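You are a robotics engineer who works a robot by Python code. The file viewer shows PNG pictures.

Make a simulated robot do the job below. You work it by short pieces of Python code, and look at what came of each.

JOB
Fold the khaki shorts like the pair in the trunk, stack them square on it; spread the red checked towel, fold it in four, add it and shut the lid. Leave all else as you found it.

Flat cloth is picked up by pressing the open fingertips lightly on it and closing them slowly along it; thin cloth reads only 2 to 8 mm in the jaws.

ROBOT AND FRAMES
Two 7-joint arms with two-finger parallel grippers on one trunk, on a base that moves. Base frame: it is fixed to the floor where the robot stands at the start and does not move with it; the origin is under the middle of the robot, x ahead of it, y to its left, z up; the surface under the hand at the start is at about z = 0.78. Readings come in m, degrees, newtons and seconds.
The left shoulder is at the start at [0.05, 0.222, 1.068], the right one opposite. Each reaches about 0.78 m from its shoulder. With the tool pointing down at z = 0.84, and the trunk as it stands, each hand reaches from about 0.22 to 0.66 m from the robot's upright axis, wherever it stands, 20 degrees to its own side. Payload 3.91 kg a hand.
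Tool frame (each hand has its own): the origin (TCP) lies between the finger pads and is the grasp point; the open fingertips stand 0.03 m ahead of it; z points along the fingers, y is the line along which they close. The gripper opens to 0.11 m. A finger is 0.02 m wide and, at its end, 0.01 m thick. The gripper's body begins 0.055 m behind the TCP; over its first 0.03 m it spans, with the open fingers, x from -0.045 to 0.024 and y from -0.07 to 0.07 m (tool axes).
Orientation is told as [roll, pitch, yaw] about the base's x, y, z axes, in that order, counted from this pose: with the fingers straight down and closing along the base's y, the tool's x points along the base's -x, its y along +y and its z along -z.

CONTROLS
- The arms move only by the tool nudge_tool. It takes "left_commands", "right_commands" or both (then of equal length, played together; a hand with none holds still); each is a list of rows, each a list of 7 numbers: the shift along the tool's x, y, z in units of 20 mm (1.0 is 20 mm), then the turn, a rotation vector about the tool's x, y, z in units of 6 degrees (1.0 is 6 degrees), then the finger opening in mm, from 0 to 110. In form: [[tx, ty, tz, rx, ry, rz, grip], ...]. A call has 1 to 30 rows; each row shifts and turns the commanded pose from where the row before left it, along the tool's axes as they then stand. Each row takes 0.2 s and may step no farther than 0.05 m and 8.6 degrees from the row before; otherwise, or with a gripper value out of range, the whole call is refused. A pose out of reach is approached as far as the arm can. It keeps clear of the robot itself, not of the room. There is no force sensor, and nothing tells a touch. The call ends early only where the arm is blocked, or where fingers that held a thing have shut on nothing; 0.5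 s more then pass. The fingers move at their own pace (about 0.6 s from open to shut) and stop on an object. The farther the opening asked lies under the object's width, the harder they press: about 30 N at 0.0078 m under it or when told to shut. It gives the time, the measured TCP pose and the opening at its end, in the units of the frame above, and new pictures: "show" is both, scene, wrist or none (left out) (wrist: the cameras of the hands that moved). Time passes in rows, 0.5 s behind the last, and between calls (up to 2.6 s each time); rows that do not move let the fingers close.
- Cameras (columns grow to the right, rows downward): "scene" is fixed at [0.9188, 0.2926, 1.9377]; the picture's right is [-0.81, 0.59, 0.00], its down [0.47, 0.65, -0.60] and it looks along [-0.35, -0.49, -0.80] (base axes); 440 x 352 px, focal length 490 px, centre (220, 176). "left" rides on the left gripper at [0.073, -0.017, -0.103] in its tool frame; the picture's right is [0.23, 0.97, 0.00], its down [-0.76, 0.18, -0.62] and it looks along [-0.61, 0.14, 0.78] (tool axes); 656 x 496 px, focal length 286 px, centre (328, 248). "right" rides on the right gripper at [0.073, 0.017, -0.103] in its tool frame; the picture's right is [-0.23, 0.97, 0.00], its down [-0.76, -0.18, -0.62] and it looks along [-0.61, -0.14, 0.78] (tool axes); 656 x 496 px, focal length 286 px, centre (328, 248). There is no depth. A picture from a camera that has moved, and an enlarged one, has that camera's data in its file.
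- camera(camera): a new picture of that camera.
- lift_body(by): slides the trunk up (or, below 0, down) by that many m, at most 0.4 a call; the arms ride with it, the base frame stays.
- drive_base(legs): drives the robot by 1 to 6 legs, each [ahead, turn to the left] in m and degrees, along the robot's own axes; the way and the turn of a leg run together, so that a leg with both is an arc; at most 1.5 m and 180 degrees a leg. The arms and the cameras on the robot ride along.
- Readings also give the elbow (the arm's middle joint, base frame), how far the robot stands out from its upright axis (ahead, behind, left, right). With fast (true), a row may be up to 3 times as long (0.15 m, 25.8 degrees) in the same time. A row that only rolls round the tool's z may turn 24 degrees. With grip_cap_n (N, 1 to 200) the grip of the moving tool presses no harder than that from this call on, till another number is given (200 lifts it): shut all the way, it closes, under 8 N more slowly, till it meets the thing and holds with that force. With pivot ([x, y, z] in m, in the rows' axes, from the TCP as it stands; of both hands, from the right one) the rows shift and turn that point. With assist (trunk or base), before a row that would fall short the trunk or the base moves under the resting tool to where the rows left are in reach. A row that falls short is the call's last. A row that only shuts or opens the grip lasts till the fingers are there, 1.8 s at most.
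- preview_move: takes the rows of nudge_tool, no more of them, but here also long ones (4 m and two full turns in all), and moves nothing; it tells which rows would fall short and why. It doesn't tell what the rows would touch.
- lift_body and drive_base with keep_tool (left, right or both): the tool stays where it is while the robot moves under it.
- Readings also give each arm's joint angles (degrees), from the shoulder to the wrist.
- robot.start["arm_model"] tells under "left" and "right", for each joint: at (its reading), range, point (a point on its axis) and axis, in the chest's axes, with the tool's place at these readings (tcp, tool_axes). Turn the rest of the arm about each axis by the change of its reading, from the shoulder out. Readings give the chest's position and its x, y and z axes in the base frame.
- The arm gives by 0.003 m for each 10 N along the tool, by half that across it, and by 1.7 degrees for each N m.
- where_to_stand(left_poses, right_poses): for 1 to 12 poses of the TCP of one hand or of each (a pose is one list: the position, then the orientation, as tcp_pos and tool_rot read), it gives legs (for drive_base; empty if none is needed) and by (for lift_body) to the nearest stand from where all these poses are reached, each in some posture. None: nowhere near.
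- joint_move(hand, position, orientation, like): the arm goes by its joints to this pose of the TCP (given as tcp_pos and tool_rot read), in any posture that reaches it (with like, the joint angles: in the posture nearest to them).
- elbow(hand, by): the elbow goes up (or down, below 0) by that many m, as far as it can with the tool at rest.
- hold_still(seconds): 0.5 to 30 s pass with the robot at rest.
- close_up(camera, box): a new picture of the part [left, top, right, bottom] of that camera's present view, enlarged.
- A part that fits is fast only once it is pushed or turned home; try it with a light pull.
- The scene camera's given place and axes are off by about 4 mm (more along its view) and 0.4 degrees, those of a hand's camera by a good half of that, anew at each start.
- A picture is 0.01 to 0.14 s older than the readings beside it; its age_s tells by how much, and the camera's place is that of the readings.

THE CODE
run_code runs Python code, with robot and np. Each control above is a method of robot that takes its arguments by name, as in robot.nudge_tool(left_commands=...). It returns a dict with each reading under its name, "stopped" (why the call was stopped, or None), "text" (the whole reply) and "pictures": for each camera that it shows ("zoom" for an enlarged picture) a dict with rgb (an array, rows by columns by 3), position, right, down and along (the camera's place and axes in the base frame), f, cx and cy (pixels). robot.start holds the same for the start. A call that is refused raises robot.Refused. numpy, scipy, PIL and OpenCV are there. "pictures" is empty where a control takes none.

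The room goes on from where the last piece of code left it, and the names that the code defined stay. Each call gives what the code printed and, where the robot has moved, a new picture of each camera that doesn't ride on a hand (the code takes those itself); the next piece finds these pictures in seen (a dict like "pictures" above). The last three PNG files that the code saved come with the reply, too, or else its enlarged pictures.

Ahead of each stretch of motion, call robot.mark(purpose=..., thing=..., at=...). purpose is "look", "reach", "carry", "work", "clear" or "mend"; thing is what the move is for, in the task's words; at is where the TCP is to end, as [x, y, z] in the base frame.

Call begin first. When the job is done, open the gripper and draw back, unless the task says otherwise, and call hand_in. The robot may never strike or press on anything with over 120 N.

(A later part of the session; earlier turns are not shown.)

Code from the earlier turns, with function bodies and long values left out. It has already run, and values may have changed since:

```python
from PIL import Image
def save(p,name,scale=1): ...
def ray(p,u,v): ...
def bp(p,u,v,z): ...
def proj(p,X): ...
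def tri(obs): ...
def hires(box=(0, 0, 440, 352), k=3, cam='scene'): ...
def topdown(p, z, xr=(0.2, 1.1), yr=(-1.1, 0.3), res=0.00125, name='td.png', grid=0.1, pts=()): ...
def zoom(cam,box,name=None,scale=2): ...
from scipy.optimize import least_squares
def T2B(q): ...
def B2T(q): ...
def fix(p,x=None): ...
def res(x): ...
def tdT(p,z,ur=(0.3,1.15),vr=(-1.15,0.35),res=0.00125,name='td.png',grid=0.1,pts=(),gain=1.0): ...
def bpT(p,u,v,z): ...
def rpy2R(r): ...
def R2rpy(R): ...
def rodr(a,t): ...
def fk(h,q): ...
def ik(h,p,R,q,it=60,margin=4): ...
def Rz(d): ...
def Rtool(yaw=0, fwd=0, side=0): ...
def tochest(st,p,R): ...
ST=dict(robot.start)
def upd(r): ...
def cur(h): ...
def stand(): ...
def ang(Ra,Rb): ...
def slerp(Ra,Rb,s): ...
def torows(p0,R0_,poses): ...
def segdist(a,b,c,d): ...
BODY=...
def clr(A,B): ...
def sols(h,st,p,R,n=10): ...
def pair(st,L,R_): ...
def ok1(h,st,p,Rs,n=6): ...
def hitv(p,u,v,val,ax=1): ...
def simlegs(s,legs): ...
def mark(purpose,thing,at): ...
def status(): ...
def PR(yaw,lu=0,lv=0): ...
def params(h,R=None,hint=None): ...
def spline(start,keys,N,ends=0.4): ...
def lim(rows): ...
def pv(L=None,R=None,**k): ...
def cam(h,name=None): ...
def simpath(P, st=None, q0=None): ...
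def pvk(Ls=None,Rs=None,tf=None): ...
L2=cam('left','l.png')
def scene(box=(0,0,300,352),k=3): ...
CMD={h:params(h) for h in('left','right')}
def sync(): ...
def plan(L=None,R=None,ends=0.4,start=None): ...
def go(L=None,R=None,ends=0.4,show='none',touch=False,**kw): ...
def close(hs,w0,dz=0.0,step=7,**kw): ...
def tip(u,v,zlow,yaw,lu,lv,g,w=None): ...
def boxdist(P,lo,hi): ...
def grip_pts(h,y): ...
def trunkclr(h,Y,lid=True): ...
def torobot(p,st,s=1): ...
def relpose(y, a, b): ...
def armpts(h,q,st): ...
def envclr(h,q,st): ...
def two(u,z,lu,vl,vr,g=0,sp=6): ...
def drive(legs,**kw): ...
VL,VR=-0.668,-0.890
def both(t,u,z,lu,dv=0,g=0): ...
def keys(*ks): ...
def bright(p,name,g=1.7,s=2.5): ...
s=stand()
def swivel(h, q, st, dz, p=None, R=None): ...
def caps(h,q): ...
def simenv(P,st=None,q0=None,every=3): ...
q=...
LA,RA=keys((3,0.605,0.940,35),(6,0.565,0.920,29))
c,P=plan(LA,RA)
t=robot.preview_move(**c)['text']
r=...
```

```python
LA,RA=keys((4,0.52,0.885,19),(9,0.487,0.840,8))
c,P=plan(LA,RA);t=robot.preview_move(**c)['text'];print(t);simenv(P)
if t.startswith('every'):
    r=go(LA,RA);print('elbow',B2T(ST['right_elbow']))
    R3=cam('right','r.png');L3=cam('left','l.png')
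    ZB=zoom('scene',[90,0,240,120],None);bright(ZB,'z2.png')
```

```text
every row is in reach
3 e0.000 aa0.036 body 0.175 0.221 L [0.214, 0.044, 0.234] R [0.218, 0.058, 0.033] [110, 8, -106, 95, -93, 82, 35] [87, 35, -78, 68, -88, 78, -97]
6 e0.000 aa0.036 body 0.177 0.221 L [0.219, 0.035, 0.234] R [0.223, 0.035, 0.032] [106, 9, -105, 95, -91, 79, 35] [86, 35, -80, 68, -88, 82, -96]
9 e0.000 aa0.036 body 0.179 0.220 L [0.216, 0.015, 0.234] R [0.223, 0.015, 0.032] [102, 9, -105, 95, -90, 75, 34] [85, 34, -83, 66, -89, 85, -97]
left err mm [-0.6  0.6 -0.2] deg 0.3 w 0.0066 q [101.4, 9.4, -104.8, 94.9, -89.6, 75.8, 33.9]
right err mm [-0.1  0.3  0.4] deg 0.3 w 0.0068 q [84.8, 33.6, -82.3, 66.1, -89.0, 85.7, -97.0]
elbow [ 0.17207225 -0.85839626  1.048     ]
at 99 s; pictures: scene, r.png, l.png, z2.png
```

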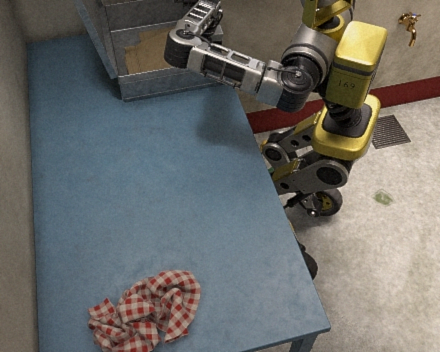

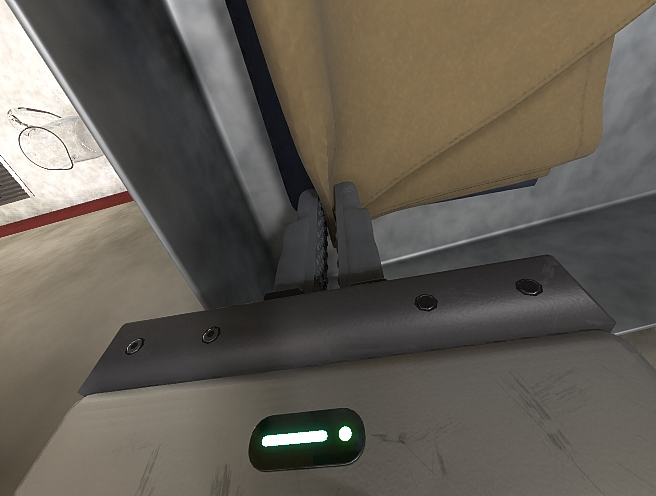

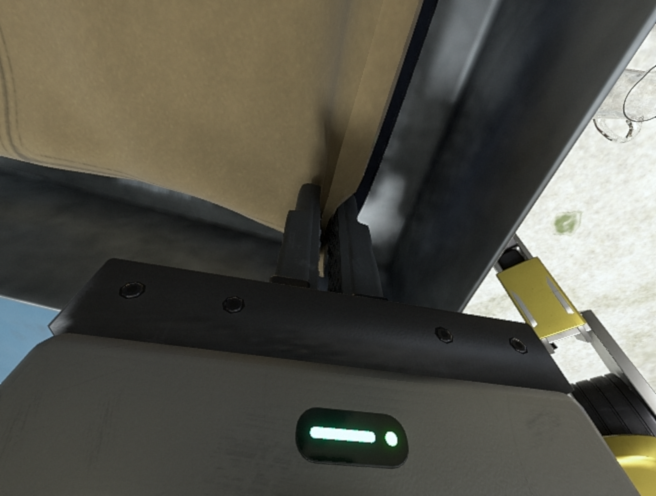

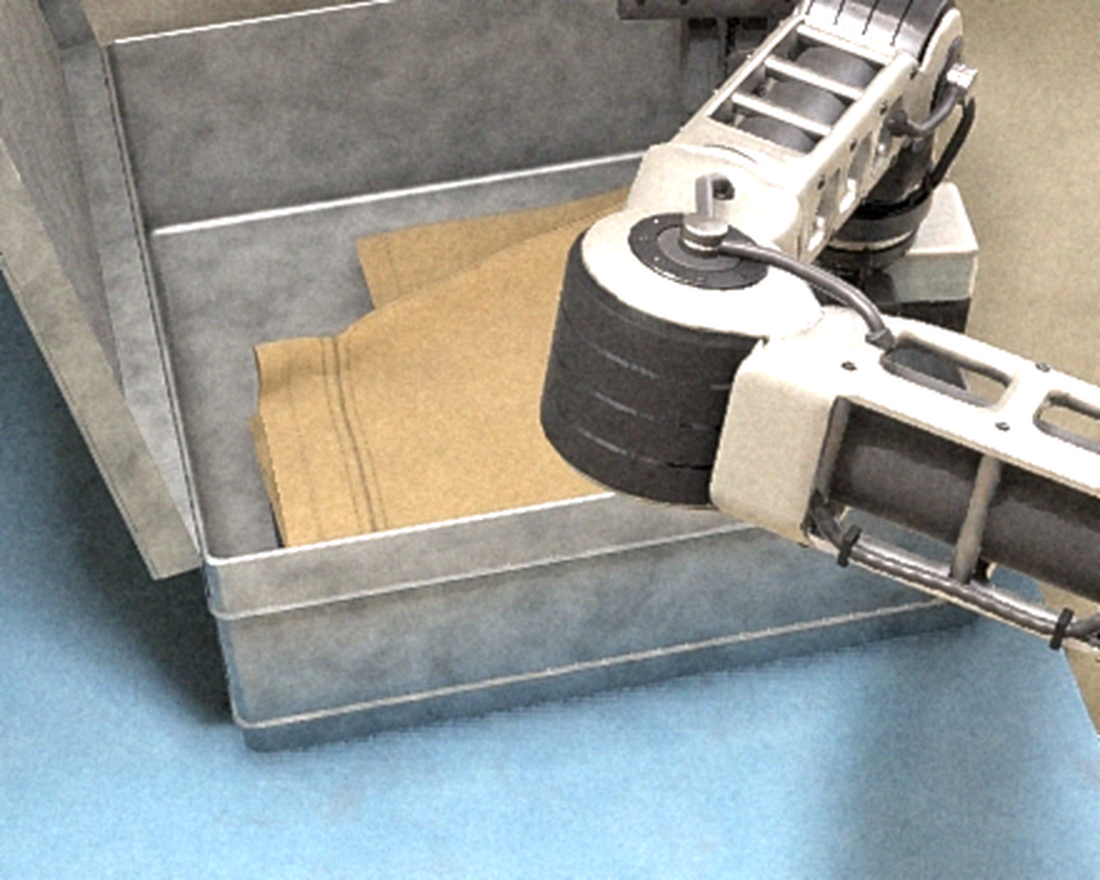

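```python
LA,RA=keys((3,0.486,0.839,8,0,44),(6,0.482,0.885,8,0,48),(11,0.50,0.975,8,0.03,50))
c,P=plan(LA,RA);t=robot.preview_move(**c)['text'];print(t,trunkclr('left',P['left']).min());simenv(P,every=4)
if t.startswith('every'):
    mark('clear','khaki shorts',LA[-1][1][:3])
    r=go(LA,RA);print('elbow',B2T(ST['right_elbow']))
    R3=cam('right','r.png');L3=cam('left','l.png')
    ZB=zoom('scene',[90,0,240,120],None);bright(ZB,'z2.png')
```

```text
every row is in reach 0.016
4 e0.000 aa0.036 body 0.179 0.221 L [0.217, 0.026, 0.234] R [0.227, 0.026, 0.032] [103, 9, -104, 95, -89, 77, 34] [86, 34, -82, 67, -89, 87, -97]
8 e0.000 aa0.036 body 0.183 0.218 L [0.233, 0.051, 0.243] R [0.237, 0.055, 0.041] [110, 12, -98, 95, -81, 84, 31] [93, 33, -80, 66, -86, 95, -94]
11 e0.000 aa0.036 body 0.190 0.212 L [0.23, 0.082, 0.264] R [0.234, 0.1, 0.062] [114, 16, -94, 96, -76, 89, 28] [98, 29, -78, 63, -84, 99, -92]
left err mm [0.6 1.1 0.6] deg 0.3 w 0.0508 q [114.7, 16.7, -94.5, 96.6, -76.1, 88.3, 28.0]
right err mm [-0.4 -0.7  0.4] deg 0.3 w 0.05 q [98.1, 28.7, -78.0, 63.6, -84.2, 99.4, -91.8]
elbow [ 0.19332296 -0.84684605  1.112     ]
at 101 s; pictures: scene, r.png, l.png, z2.png
```

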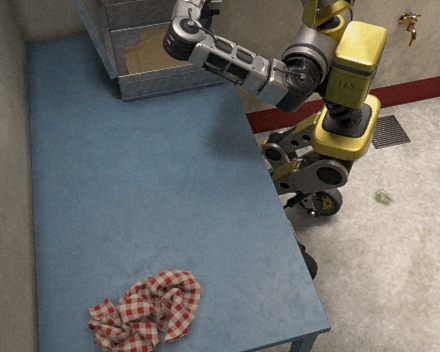

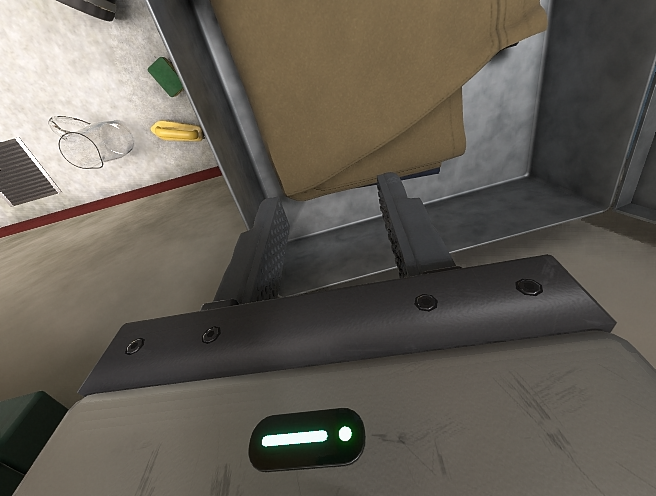

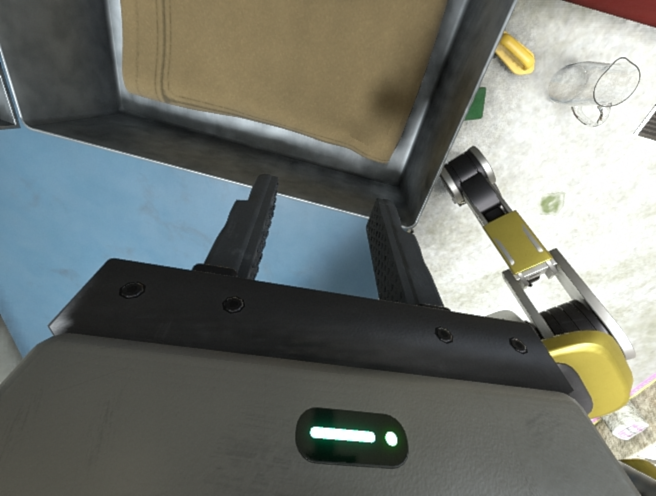

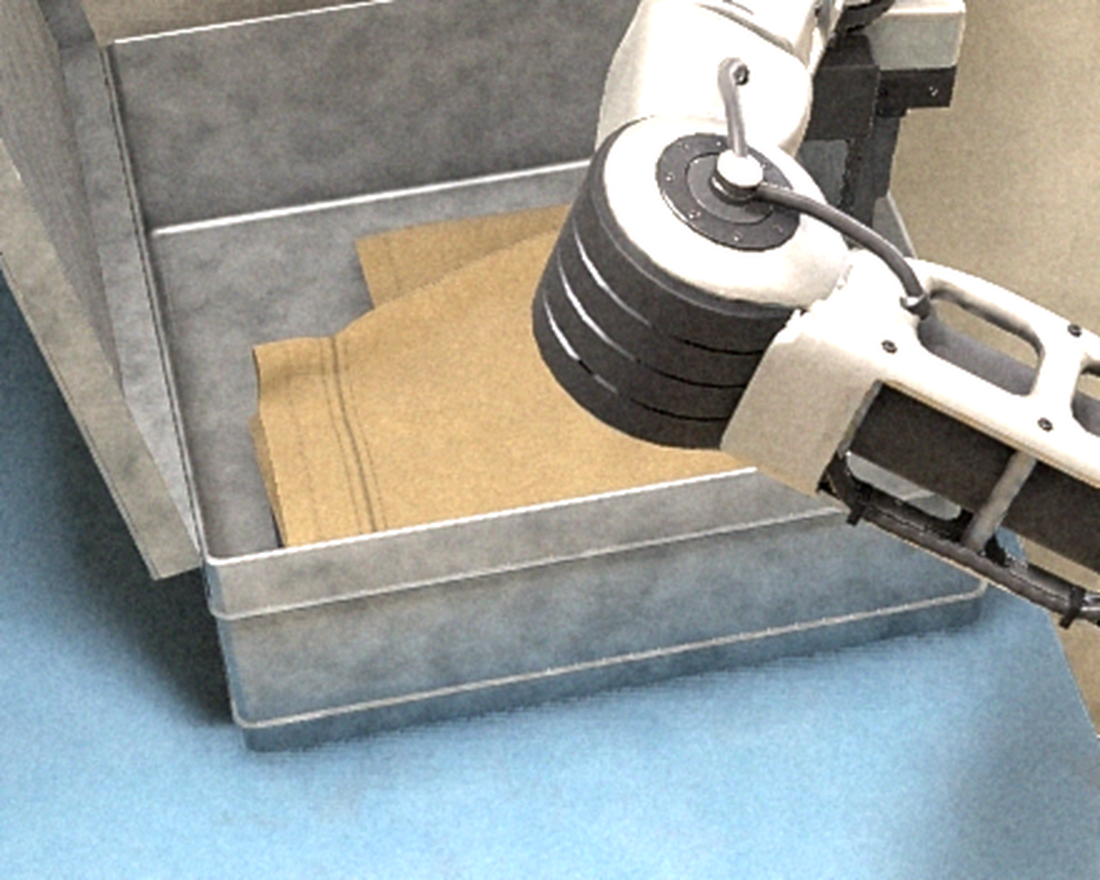

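```python
a=tdT(R3,0.812,ur=(0.38,0.80),vr=(-1.02,-0.56),res=0.0008,name='td2.png',grid=0.05,gain=1.5)
b=tdT(L3,0.815,ur=(0.38,0.80),vr=(-1.02,-0.56),res=0.0008,name='td.png',grid=0.05,gain=1.5)
Image.fromarray(np.concatenate([np.array(Image.open('td.png')),np.array(Image.open('td2.png'))],1)).save('td.png')
import os;os.remove('td2.png')
ST_=fix(hires((80,255,215,352),k=6));save(ST_,'z3.png',1.6)
_=tdT(ST_,0.80,ur=(0.62,1.0),vr=(-0.02,0.3),res=0.0004,name='td3.png',grid=0.05)
```

```text
at 101 s; pictures: td.png, z3.png, td3.png
```

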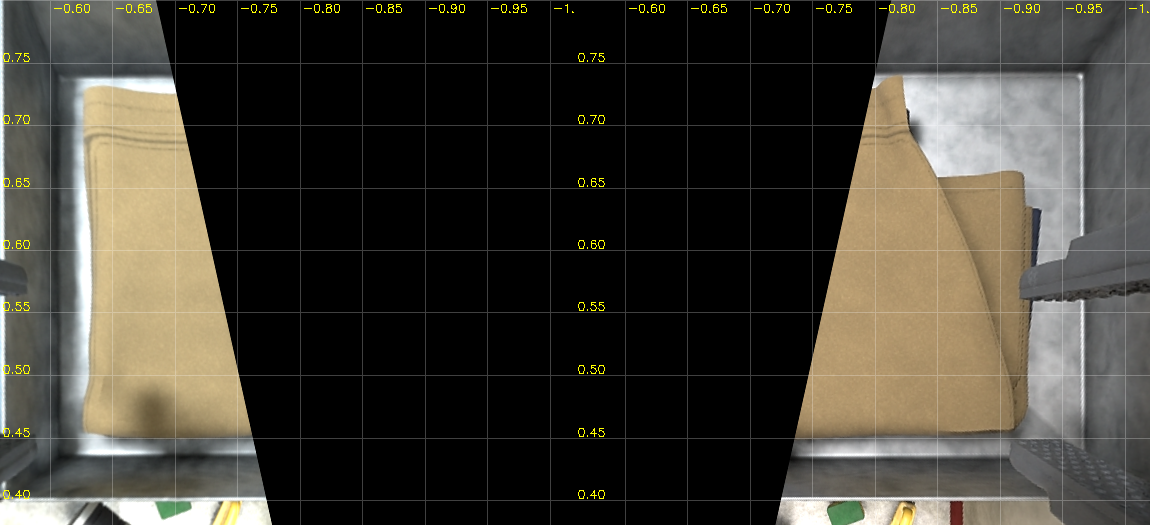

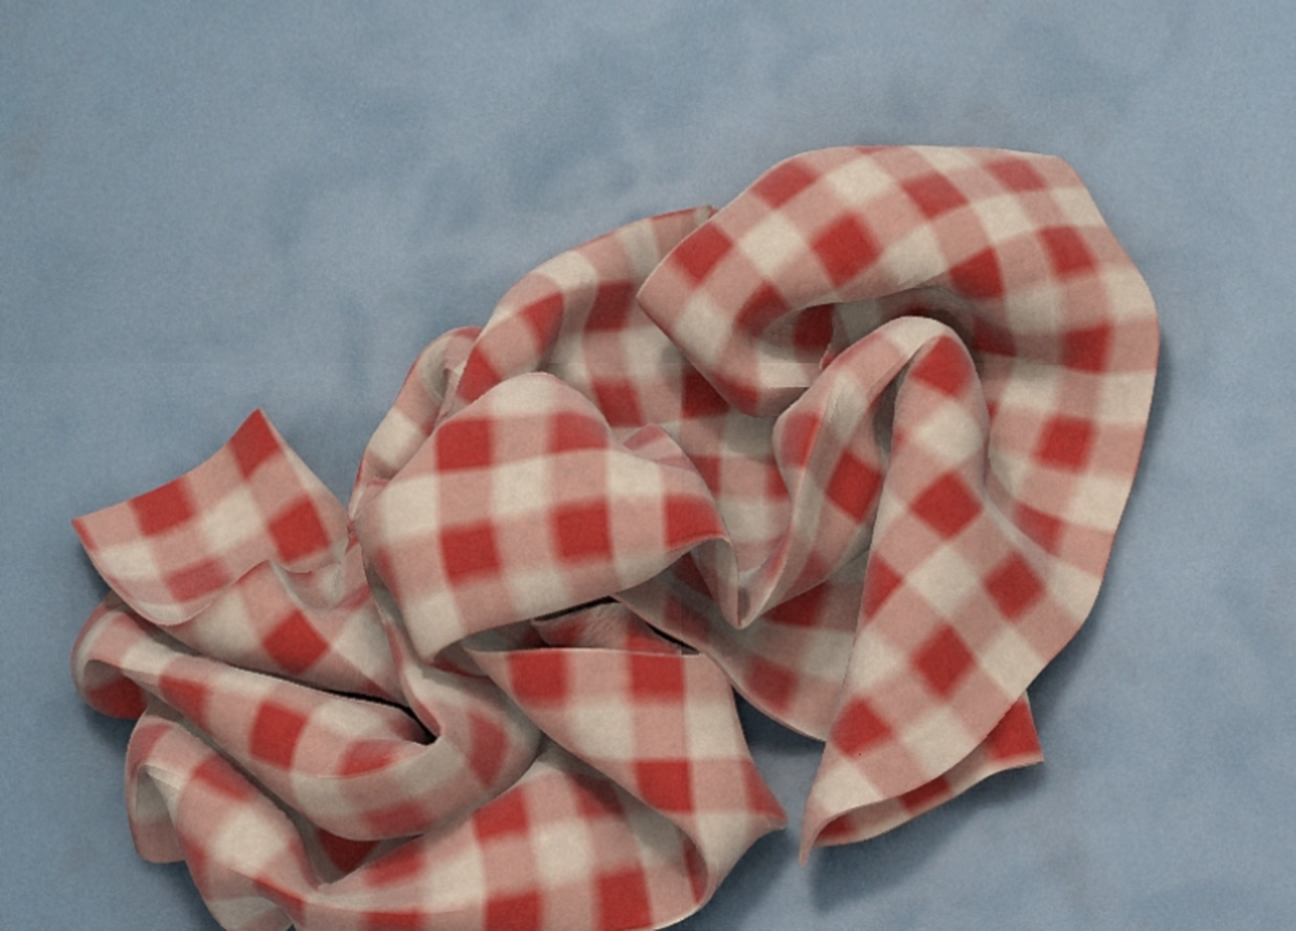

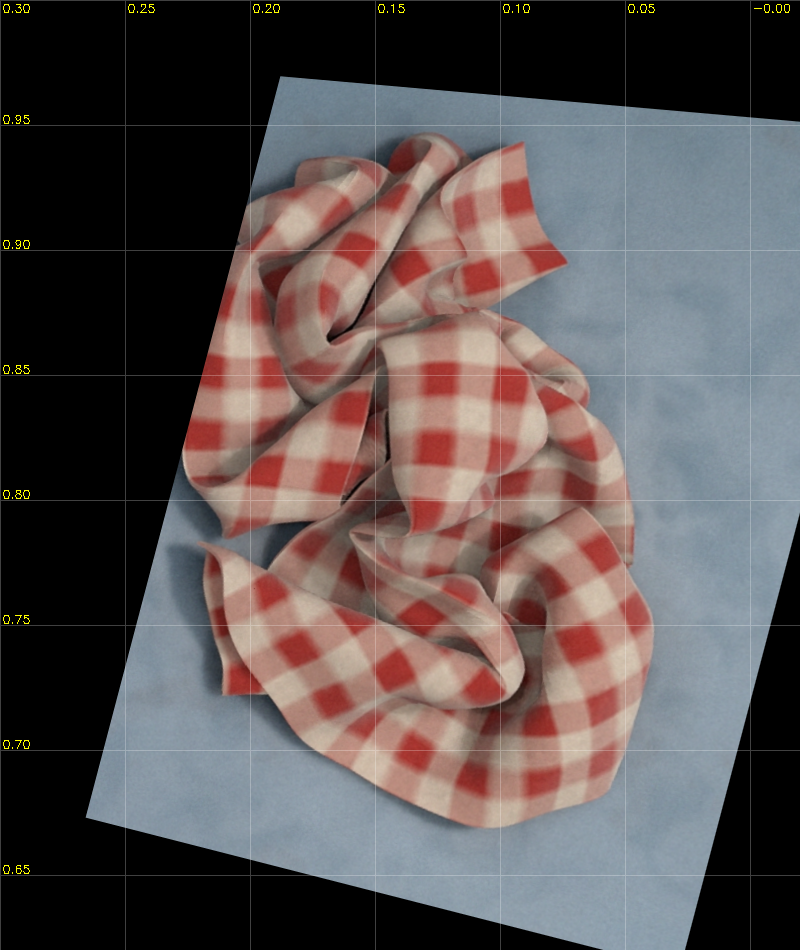

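```python
s=stand();goal=np.array([0.205,-0.235,32])
sol=least_squares(lambda x:(simlegs(s,[[x[0],8],[0.0,x[1]],[x[2],0]])-goal)*[1,1,0.01],[-0.1,60,0.14])
legs=[[float(sol.x[0]),8.0],[0.0,float(sol.x[1])],[float(sol.x[2]),0.0]];print(legs)
q={h:np.array(ST[h+'_joint angles']) for h in('left','right')}
for k in range(3):
    for f in(0.33,0.66,1):
        st=np.array([*simlegs(s,legs[:k]+[[legs[k][0]*f,legs[k][1]*f]]),s[3]]);print(st.round(2),[float(v) for v in envclr('left',q['left'],st).values()],[float(v) for v in envclr('right',q['right'],st).values()])
```

```text
[[-0.10780932029392802, 8.0], [0.0, 62.89999999999999], [0.1515758081483769, 0.0]]
[  0.14  -0.36 -36.26   1.07] [0.247, 0.077, 0.303] [0.24, 0.096, 0.097]
[  0.11  -0.33 -33.62   1.07] [0.271, 0.083, 0.34] [0.247, 0.092, 0.12]
[  0.08  -0.32 -30.9    1.07] [0.301, 0.1, 0.377] [0.256, 0.087, 0.143]
[  0.08  -0.32 -10.14   1.07] [0.287, 0.216, 0.528] [0.125, 0.077, 0.206]
[ 0.08 -0.32 10.61  1.07] [0.387, 0.352, 0.695] [0.185, 0.142, 0.321]
[ 0.08 -0.32 32.    1.07] [0.55, 0.468, 0.829] [0.233, 0.181, 0.458]
[ 0.12 -0.29 32.    1.07] [0.552, 0.492, 0.855] [0.214, 0.19, 0.484]
[ 0.16 -0.26 32.    1.07] [0.559, 0.517, 0.882] [0.201, 0.198, 0.511]
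[ 0.2  -0.23 32.    1.07] [0.57, 0.542, 0.909] [0.197, 0.209, 0.538]
at 101 s; pictures: none, as the robot has not moved
```

```python
mark('reach','red checked towel',[0.79,0.07,0.83])
r=drive(legs)
R3=cam('right','r.png');L3=cam('left','l.png')
S2=scene();ZB=zoom('scene',[90,0,240,120],None);bright(ZB,'z2.png')
```

```text
None []
left T [ 0.5585 -0.0071  1.0103] z-axis [ 0.15  0.09 -0.98] y-axis [-0.33 -0.94 -0.14] w 0.0508 q [114.6, 16.5, -94.5, 96.4, -76.1, 88.3, 28.1]
right T [ 0.7727 -0.0884  1.0098] z-axis [-0.05  0.17 -0.98] y-axis [0.34 0.93 0.14] w 0.05 q [98.1, 28.6, -78.0, 63.5, -84.2, 99.5, -91.9]
stand [ 0.204 -0.234 31.5    1.069] clock 106.5 trunk [-0.311, 0.171]
at 107 s; pictures: scene, r.png, l.png, z2.png
```

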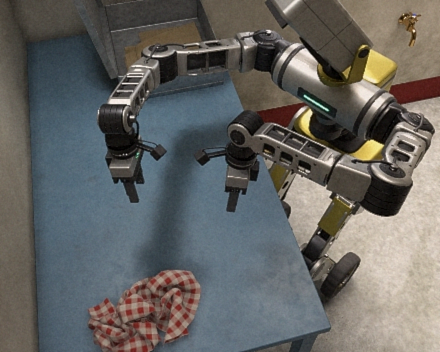

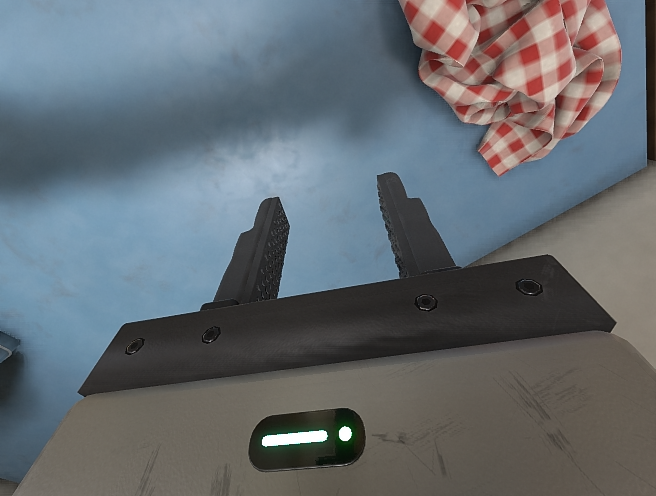

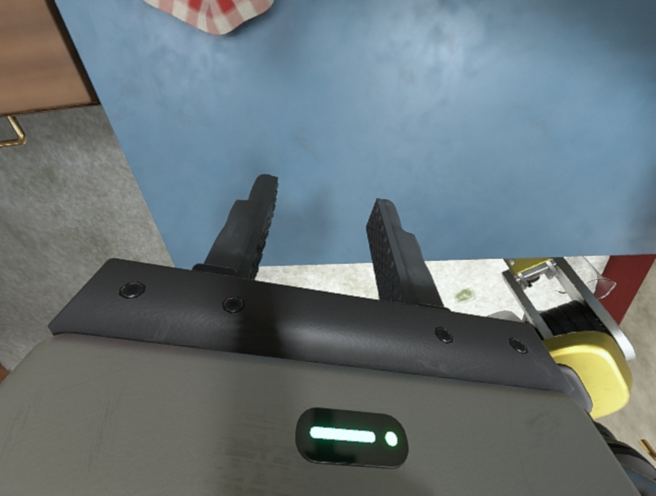

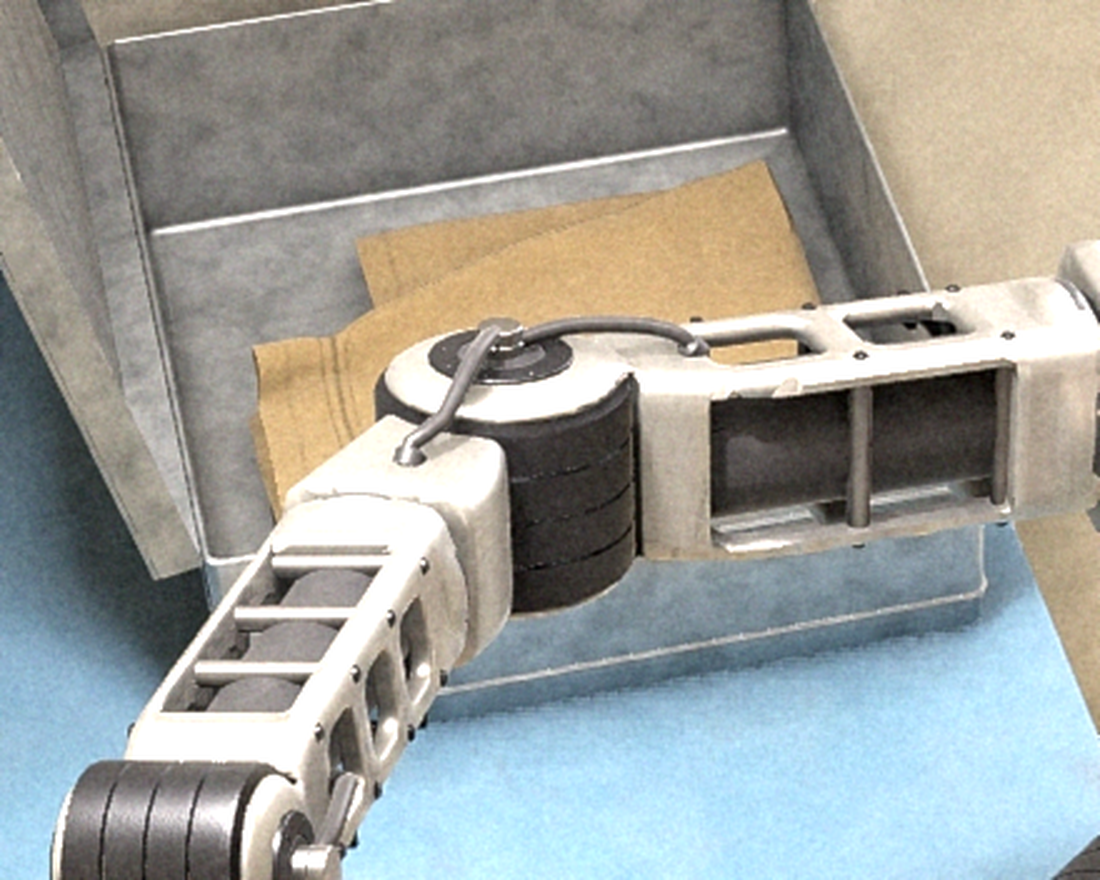

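```python
ZA=zoom('right',[385,0,635,189],'z1.png',1.8)
print(ZA['f'],ZA['cx'],ZA['cy'],ST_['f'],ST_['cx'],ST_['cy'])
# earlier left view of the heap
def l2(x,y): return (270+(x/1.6-328)/ (496/195),202.5+(y/1.6-248)/(496/195))
print('C3',l2(712,510))
X,e=tri([(ST_,638/1.6,295/1.6),(L2,*l2(712,510))]);print(B2T(X),e,proj(R3,X),proj(ZA,X)*1.8)
for nm,a,b in[('C2a',(72,521),(630,85)),('C2b',(261,409),(688,222))]:
    X,e=tri([(ST_,a[0]/1.6,a[1]/1.6),(L2,*l2(*b))]);print(nm,B2T(X),e,proj(ZA,X)*1.8)
```

```text
751.0 -149.6 650.8 2943.0 840.0 -474.0
C3 (315.99798387096774, 230.31502016129033)
[0.79579824 0.08101558 0.82926891] [array([-0.5,  0.2]), array([-0. ,  0.1])] [473.98201373  60.91744121] [420.23253025 287.79848018]
C2a [0.94189411 0.09175552 0.79870558] [array([4.8, 2.4]), array([ 0.7, -1.5])] [561.29484294 825.94857728]
C2b [0.89213529 0.07802737 0.80834473] [array([2.9, 1.1]), array([ 0.3, -0.9])] [480.76400632 702.42613141]
at 107 s; pictures: z1.png
```

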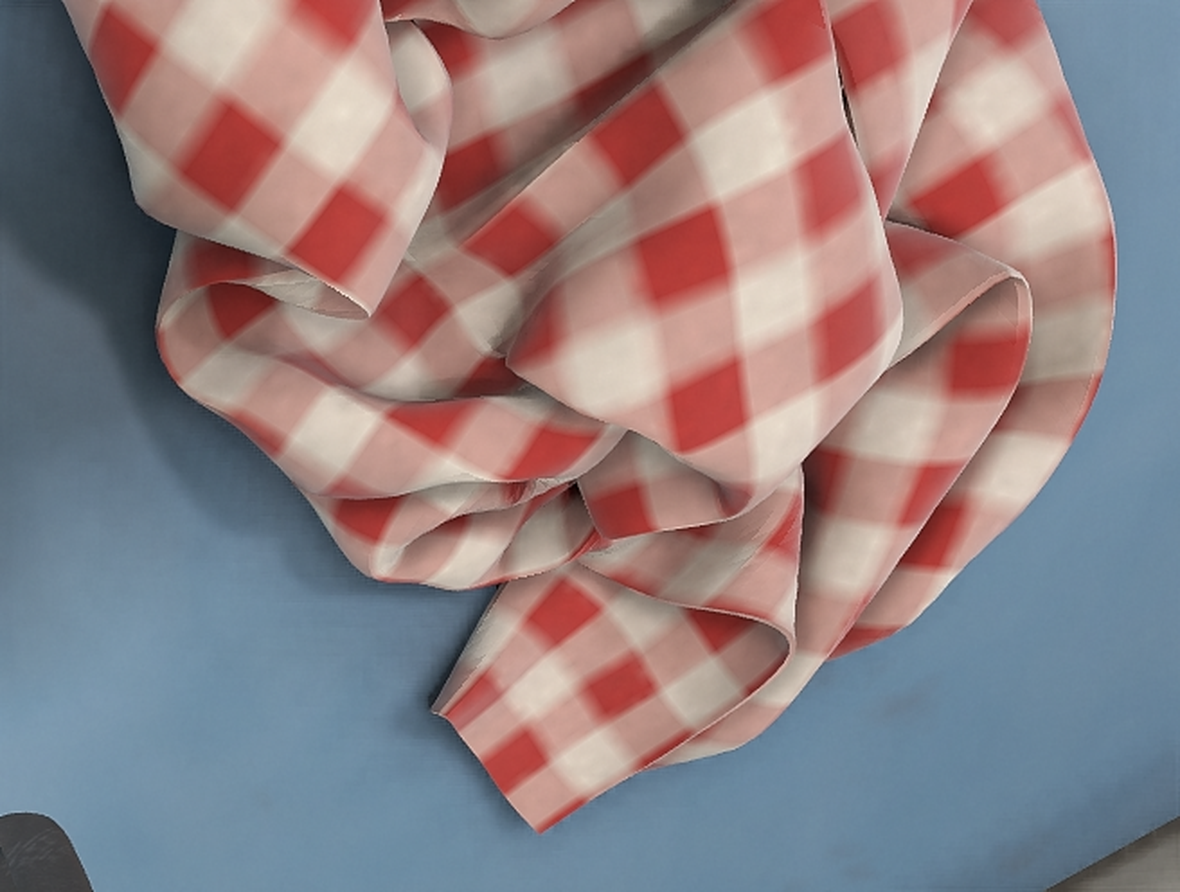

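```python
R5=R3
mark('reach','red checked towel',[0.92,0.08,0.81])
r=drive([[0.0,20.0]])
R6=cam('right','r.png');L6=cam('left','l.png')
```

```text
None []
left T [0.458  0.1011 1.0103] z-axis [ 0.11  0.14 -0.98] y-axis [ 0.02 -0.99 -0.13] w 0.0508 q [114.6, 16.6, -94.5, 96.5, -76.1, 88.3, 28.1]
right T [0.6875 0.0983 1.0098] z-axis [-0.1   0.14 -0.98] y-axis [0.   0.99 0.14] w 0.05 q [98.1, 28.6, -78.0, 63.5, -84.2, 99.5, -91.8]
stand [ 0.204 -0.234 51.4    1.069] clock 108.3 trunk [-0.311, 0.171]
at 108 s; pictures: scene, r.png, l.png
```

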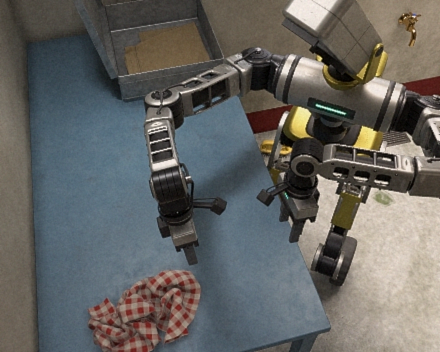

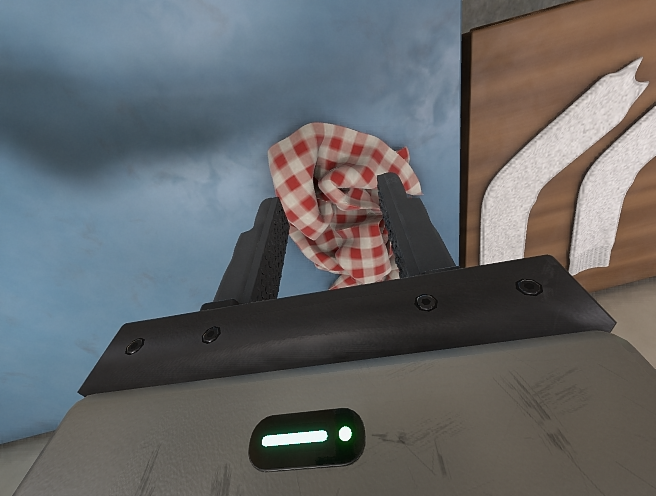

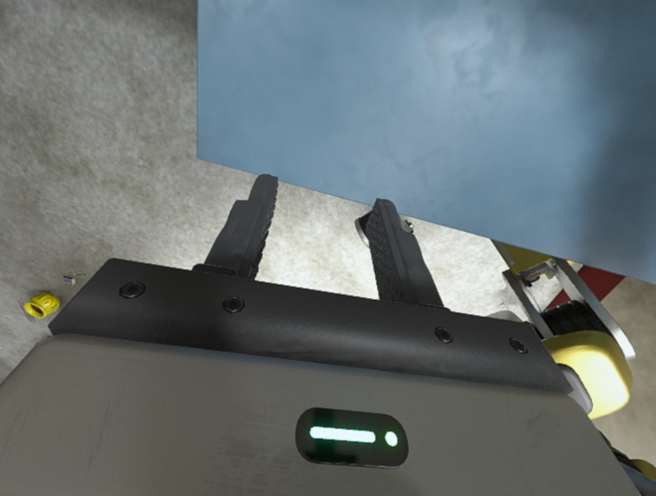

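```python
ZA5=ZA
RA=[(20,tip(0.925,0.075,0.875,-150,30,17.5,40))]
c,P=plan(R=RA);t=robot.preview_move(**c)['text'];print(t,lim(c['right_commands']));simenv(P,every=5)
if t.startswith('every') and lim(c['right_commands'])[1]<8.6:
    r=go(R=RA)
    R7=cam('right','r.png');ZA=zoom('right',[200,90,460,286],'z1.png',1.8)
```

```text
every row is in reach (np.float64(0.0161), np.float64(9.85))
5 e0.000 aa0.087 body 0.190 0.217 L [0.694, 0.608, 0.878] R [0.322, 0.255, 0.601] [115, 17, -94, 96, -76, 88, 28] [97, 32, -81, 64, -90, 94, -67]
10 e0.000 aa0.163 body 0.190 0.222 L [0.694, 0.608, 0.878] R [0.3, 0.255, 0.601] [115, 17, -94, 96, -76, 88, 28] [94, 36, -84, 64, -100, 85, -26]
15 e0.000 aa0.202 body 0.190 0.226 L [0.694, 0.608, 0.878] R [0.287, 0.255, 0.601] [115, 17, -94, 96, -76, 88, 28] [90, 38, -84, 61, -111, 74, 16]
20 e0.000 aa0.231 body 0.190 0.226 L [0.694, 0.608, 0.878] R [0.284, 0.255, 0.601] [115, 17, -94, 96, -76, 88, 28] [86, 39, -83, 56, -118, 65, 43]
at 108 s; pictures: scene
```

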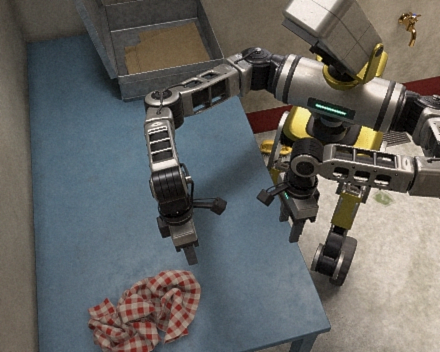

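```python
RA=[(22,tip(0.925,0.075,0.875,-150,30,17.5,40))]
c,P=plan(R=RA,ends=0.7);print(lim(c['right_commands']))
r=go(R=RA,ends=0.7)
R7=cam('right','r.png');ZA=zoom('right',[200,90,460,286],'z1.png',1.8)
```

```text
(np.float64(0.013), np.float64(7.93))
right err mm [0.5 0.2 0.2] deg 0.2 w 0.041 q [84.8, 38.9, -80.8, 56.7, -119.6, 65.9, 43.2]
at 113 s; pictures: scene, r.png, z1.png
```

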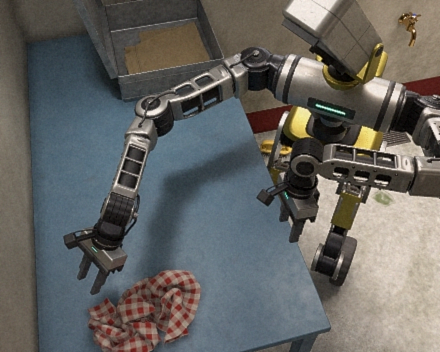

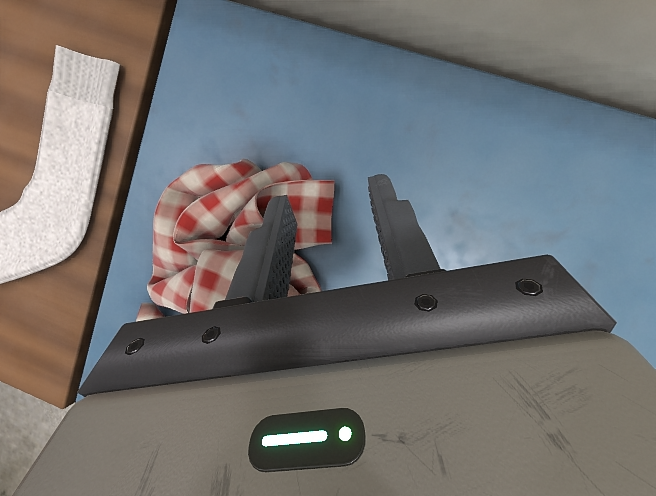

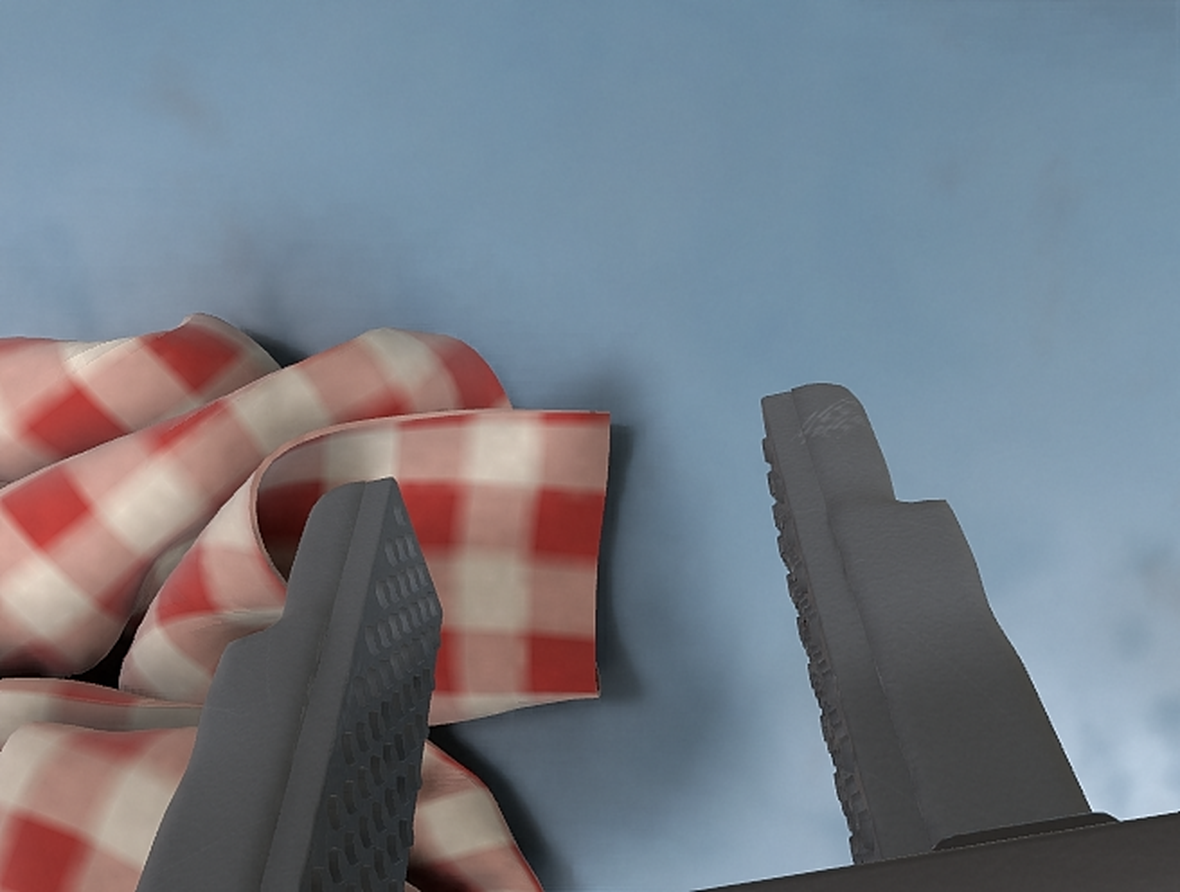

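```python
ZA7=ZA
for nm,a,b in[('C2a',(540,832),(610,412)),('C2b',(435,712),(600,697)),('red1',(512,765),(568,520)),('red2',(620,692),(432,512)),('loop',(793,640),(258,480))]:
    X,e=tri([(ZA5,a[0]/1.8,a[1]/1.8),(ZA7,b[0]/1.8,b[1]/1.8)]);print(nm,B2T(X).round(4),e)
X,e=tri([(R6,407,147),(ST_,1043/1.6,761/1.6)]);print('C1',B2T(X),e,bpT(R6,407,147,0.783),bpT(ST_,1043/1.6,761/1.6,0.783))
ZA=robot.close_up(camera='right',box=[110,250,250,356])['pictures']['zoom'];save(ZA,'z1.png',1.5)
```

```text
C2a [0.9471 0.0914 0.7885] [array([ 0.3, -0.4]), array([ 0.6, -0.2])]
C2b [0.8968 0.0751 0.7916] [array([ 0.6, -0.7]), array([ 0.9, -0.2])]
red1 [0.9262 0.0921 0.785 ] [array([ 1.6, -1.7]), array([ 2.7, -0.4])]
red2 [0.9187 0.1161 0.7946] [array([ 0. , -0.1]), array([ 0. , -0.1])]
loop [0.9142 0.139  0.8219] [array([-0.7,  0.4]), array([-1., -0.])]
C1 [0.72181711 0.2096811  0.79497644] [array([-0.1,  0.4]), array([0.9, 0.3])] [0.72496169 0.21383972 0.783     ] [0.72190635 0.20533499 0.783     ]
at 113 s; pictures: z1.png
```

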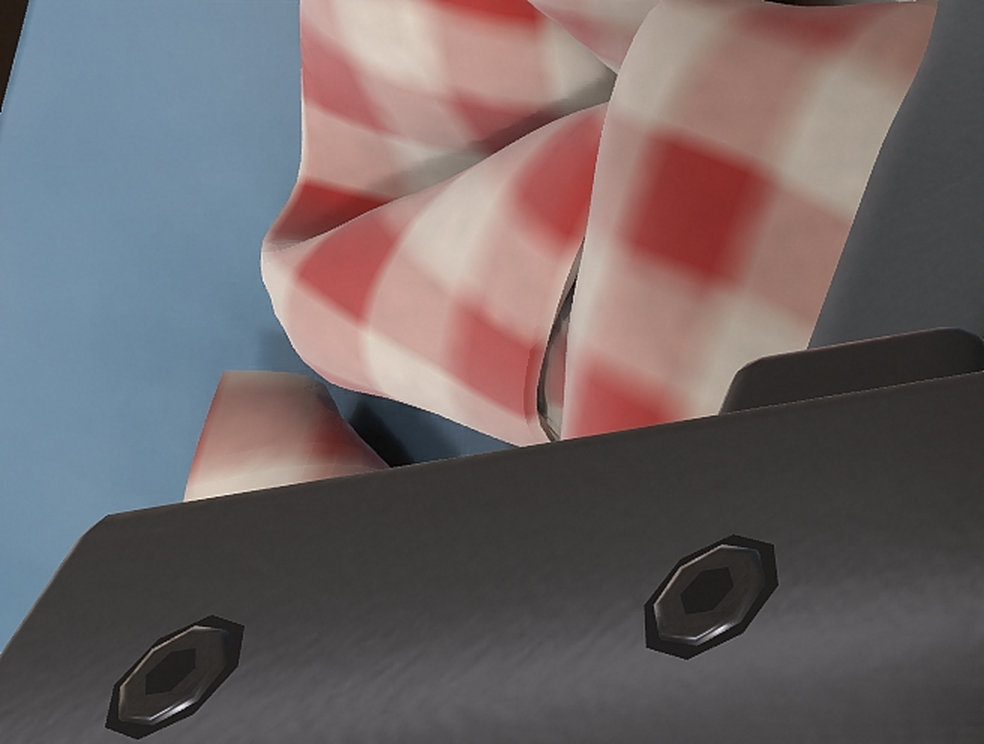

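```python
RA=[(4,tip(0.939,0.089,0.81,-159,31.5,15.7,32)),(8,tip(0.940,0.0905,0.7785,-160,31.5,15.7,32))]
c,P=plan(R=RA);t=robot.preview_move(**c)['text'];print(t)
if t.startswith('every'):
    r=go(R=RA,touch=True)
    R7=cam('right');ZA=zoom('right',[200,90,460,286],'z1.png',1.8)
```

```text
every row is in reach
right err mm [-0.9 -0.2  1.8] deg 0.2 w 0.0328 q [76.6, 28.9, -81.4, 38.9, -122.8, 54.7, 50.4]
at 115 s; pictures: scene, z1.png
```

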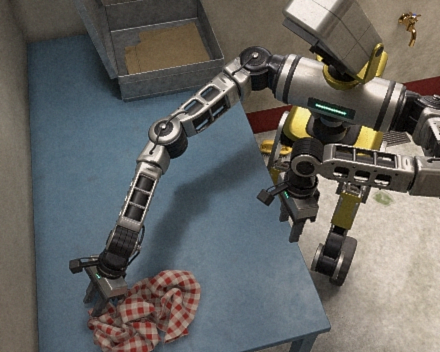

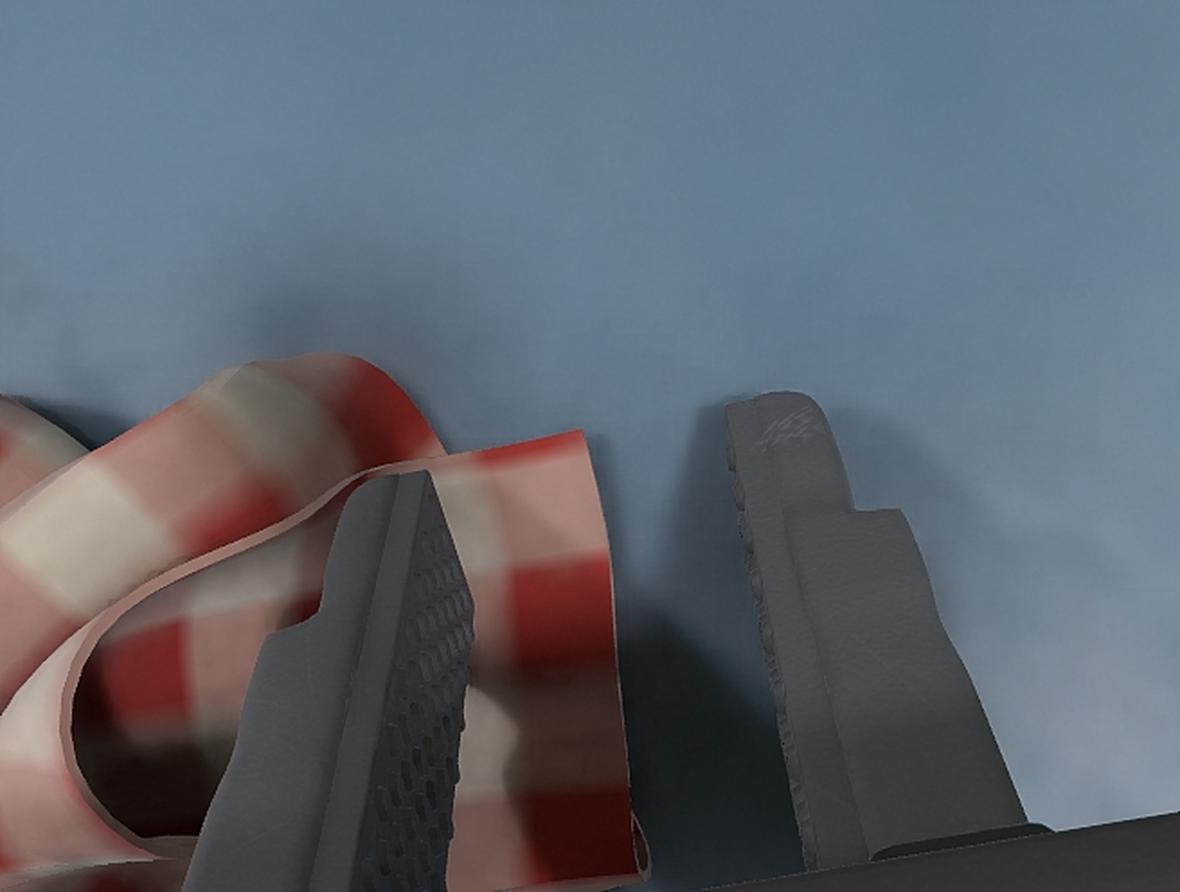

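```python
r=close(['right'],33,step=5)
R7=cam('right');ZA=zoom('right',[200,90,460,286],'z1.png',1.8)
```

```text
right [0.9232 0.0828 0.8127] 0.0076
at 121 s; pictures: scene, z1.png
```

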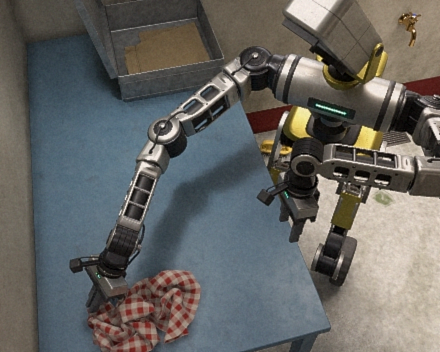

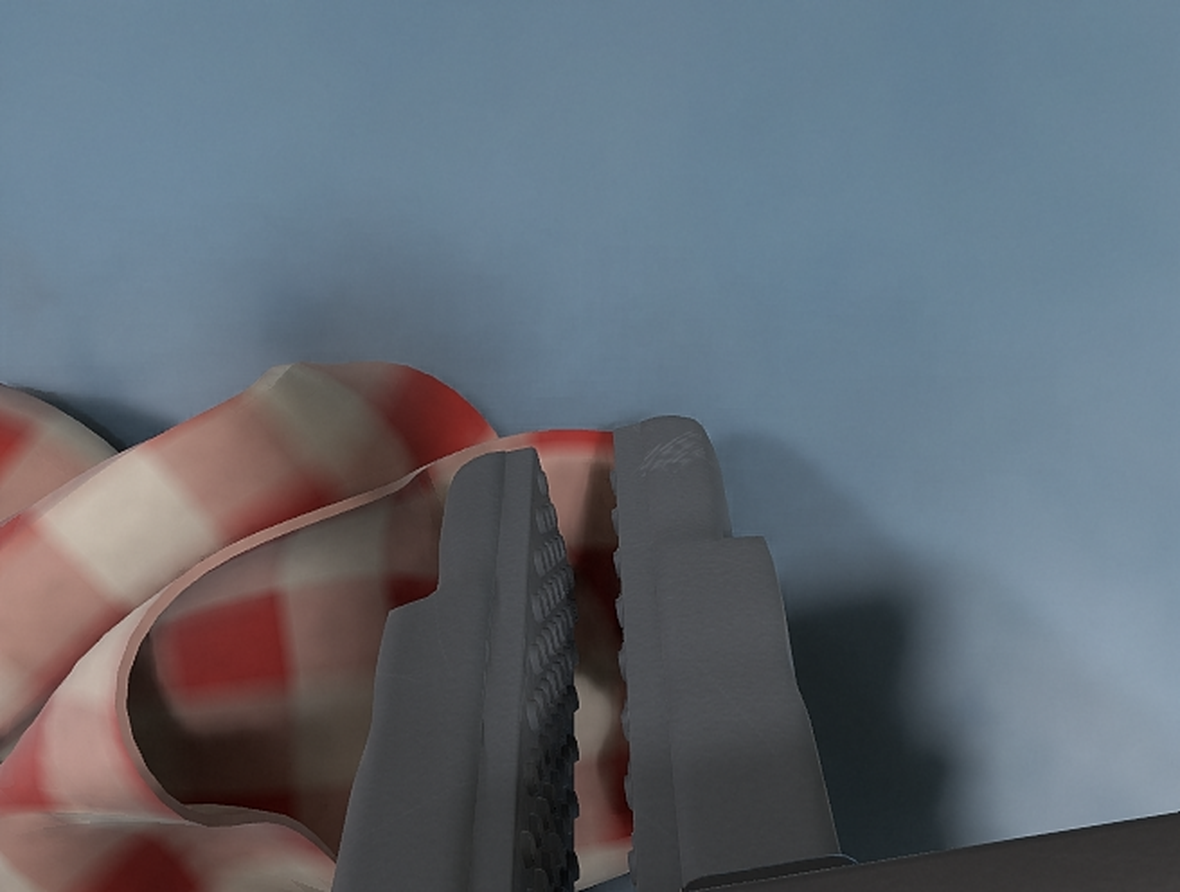

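```python
mark('work','red checked towel',[0.65,-0.2,1.3])
RA=[(6,tip(0.925,0.085,0.85,-160,32,15,0))]
r=go(R=RA)
R7=cam('right','r.png');ZB=zoom('scene',[70,240,210,352],'z2.png',2.2)
```

```text
right err mm [-1.  -0.5  0. ] deg 0.1 w 0.0018 q [82.5, 35.0, -81.2, 53.0, -123.9, 65.4, 55.0]
at 123 s; pictures: scene, r.png, z2.png
```

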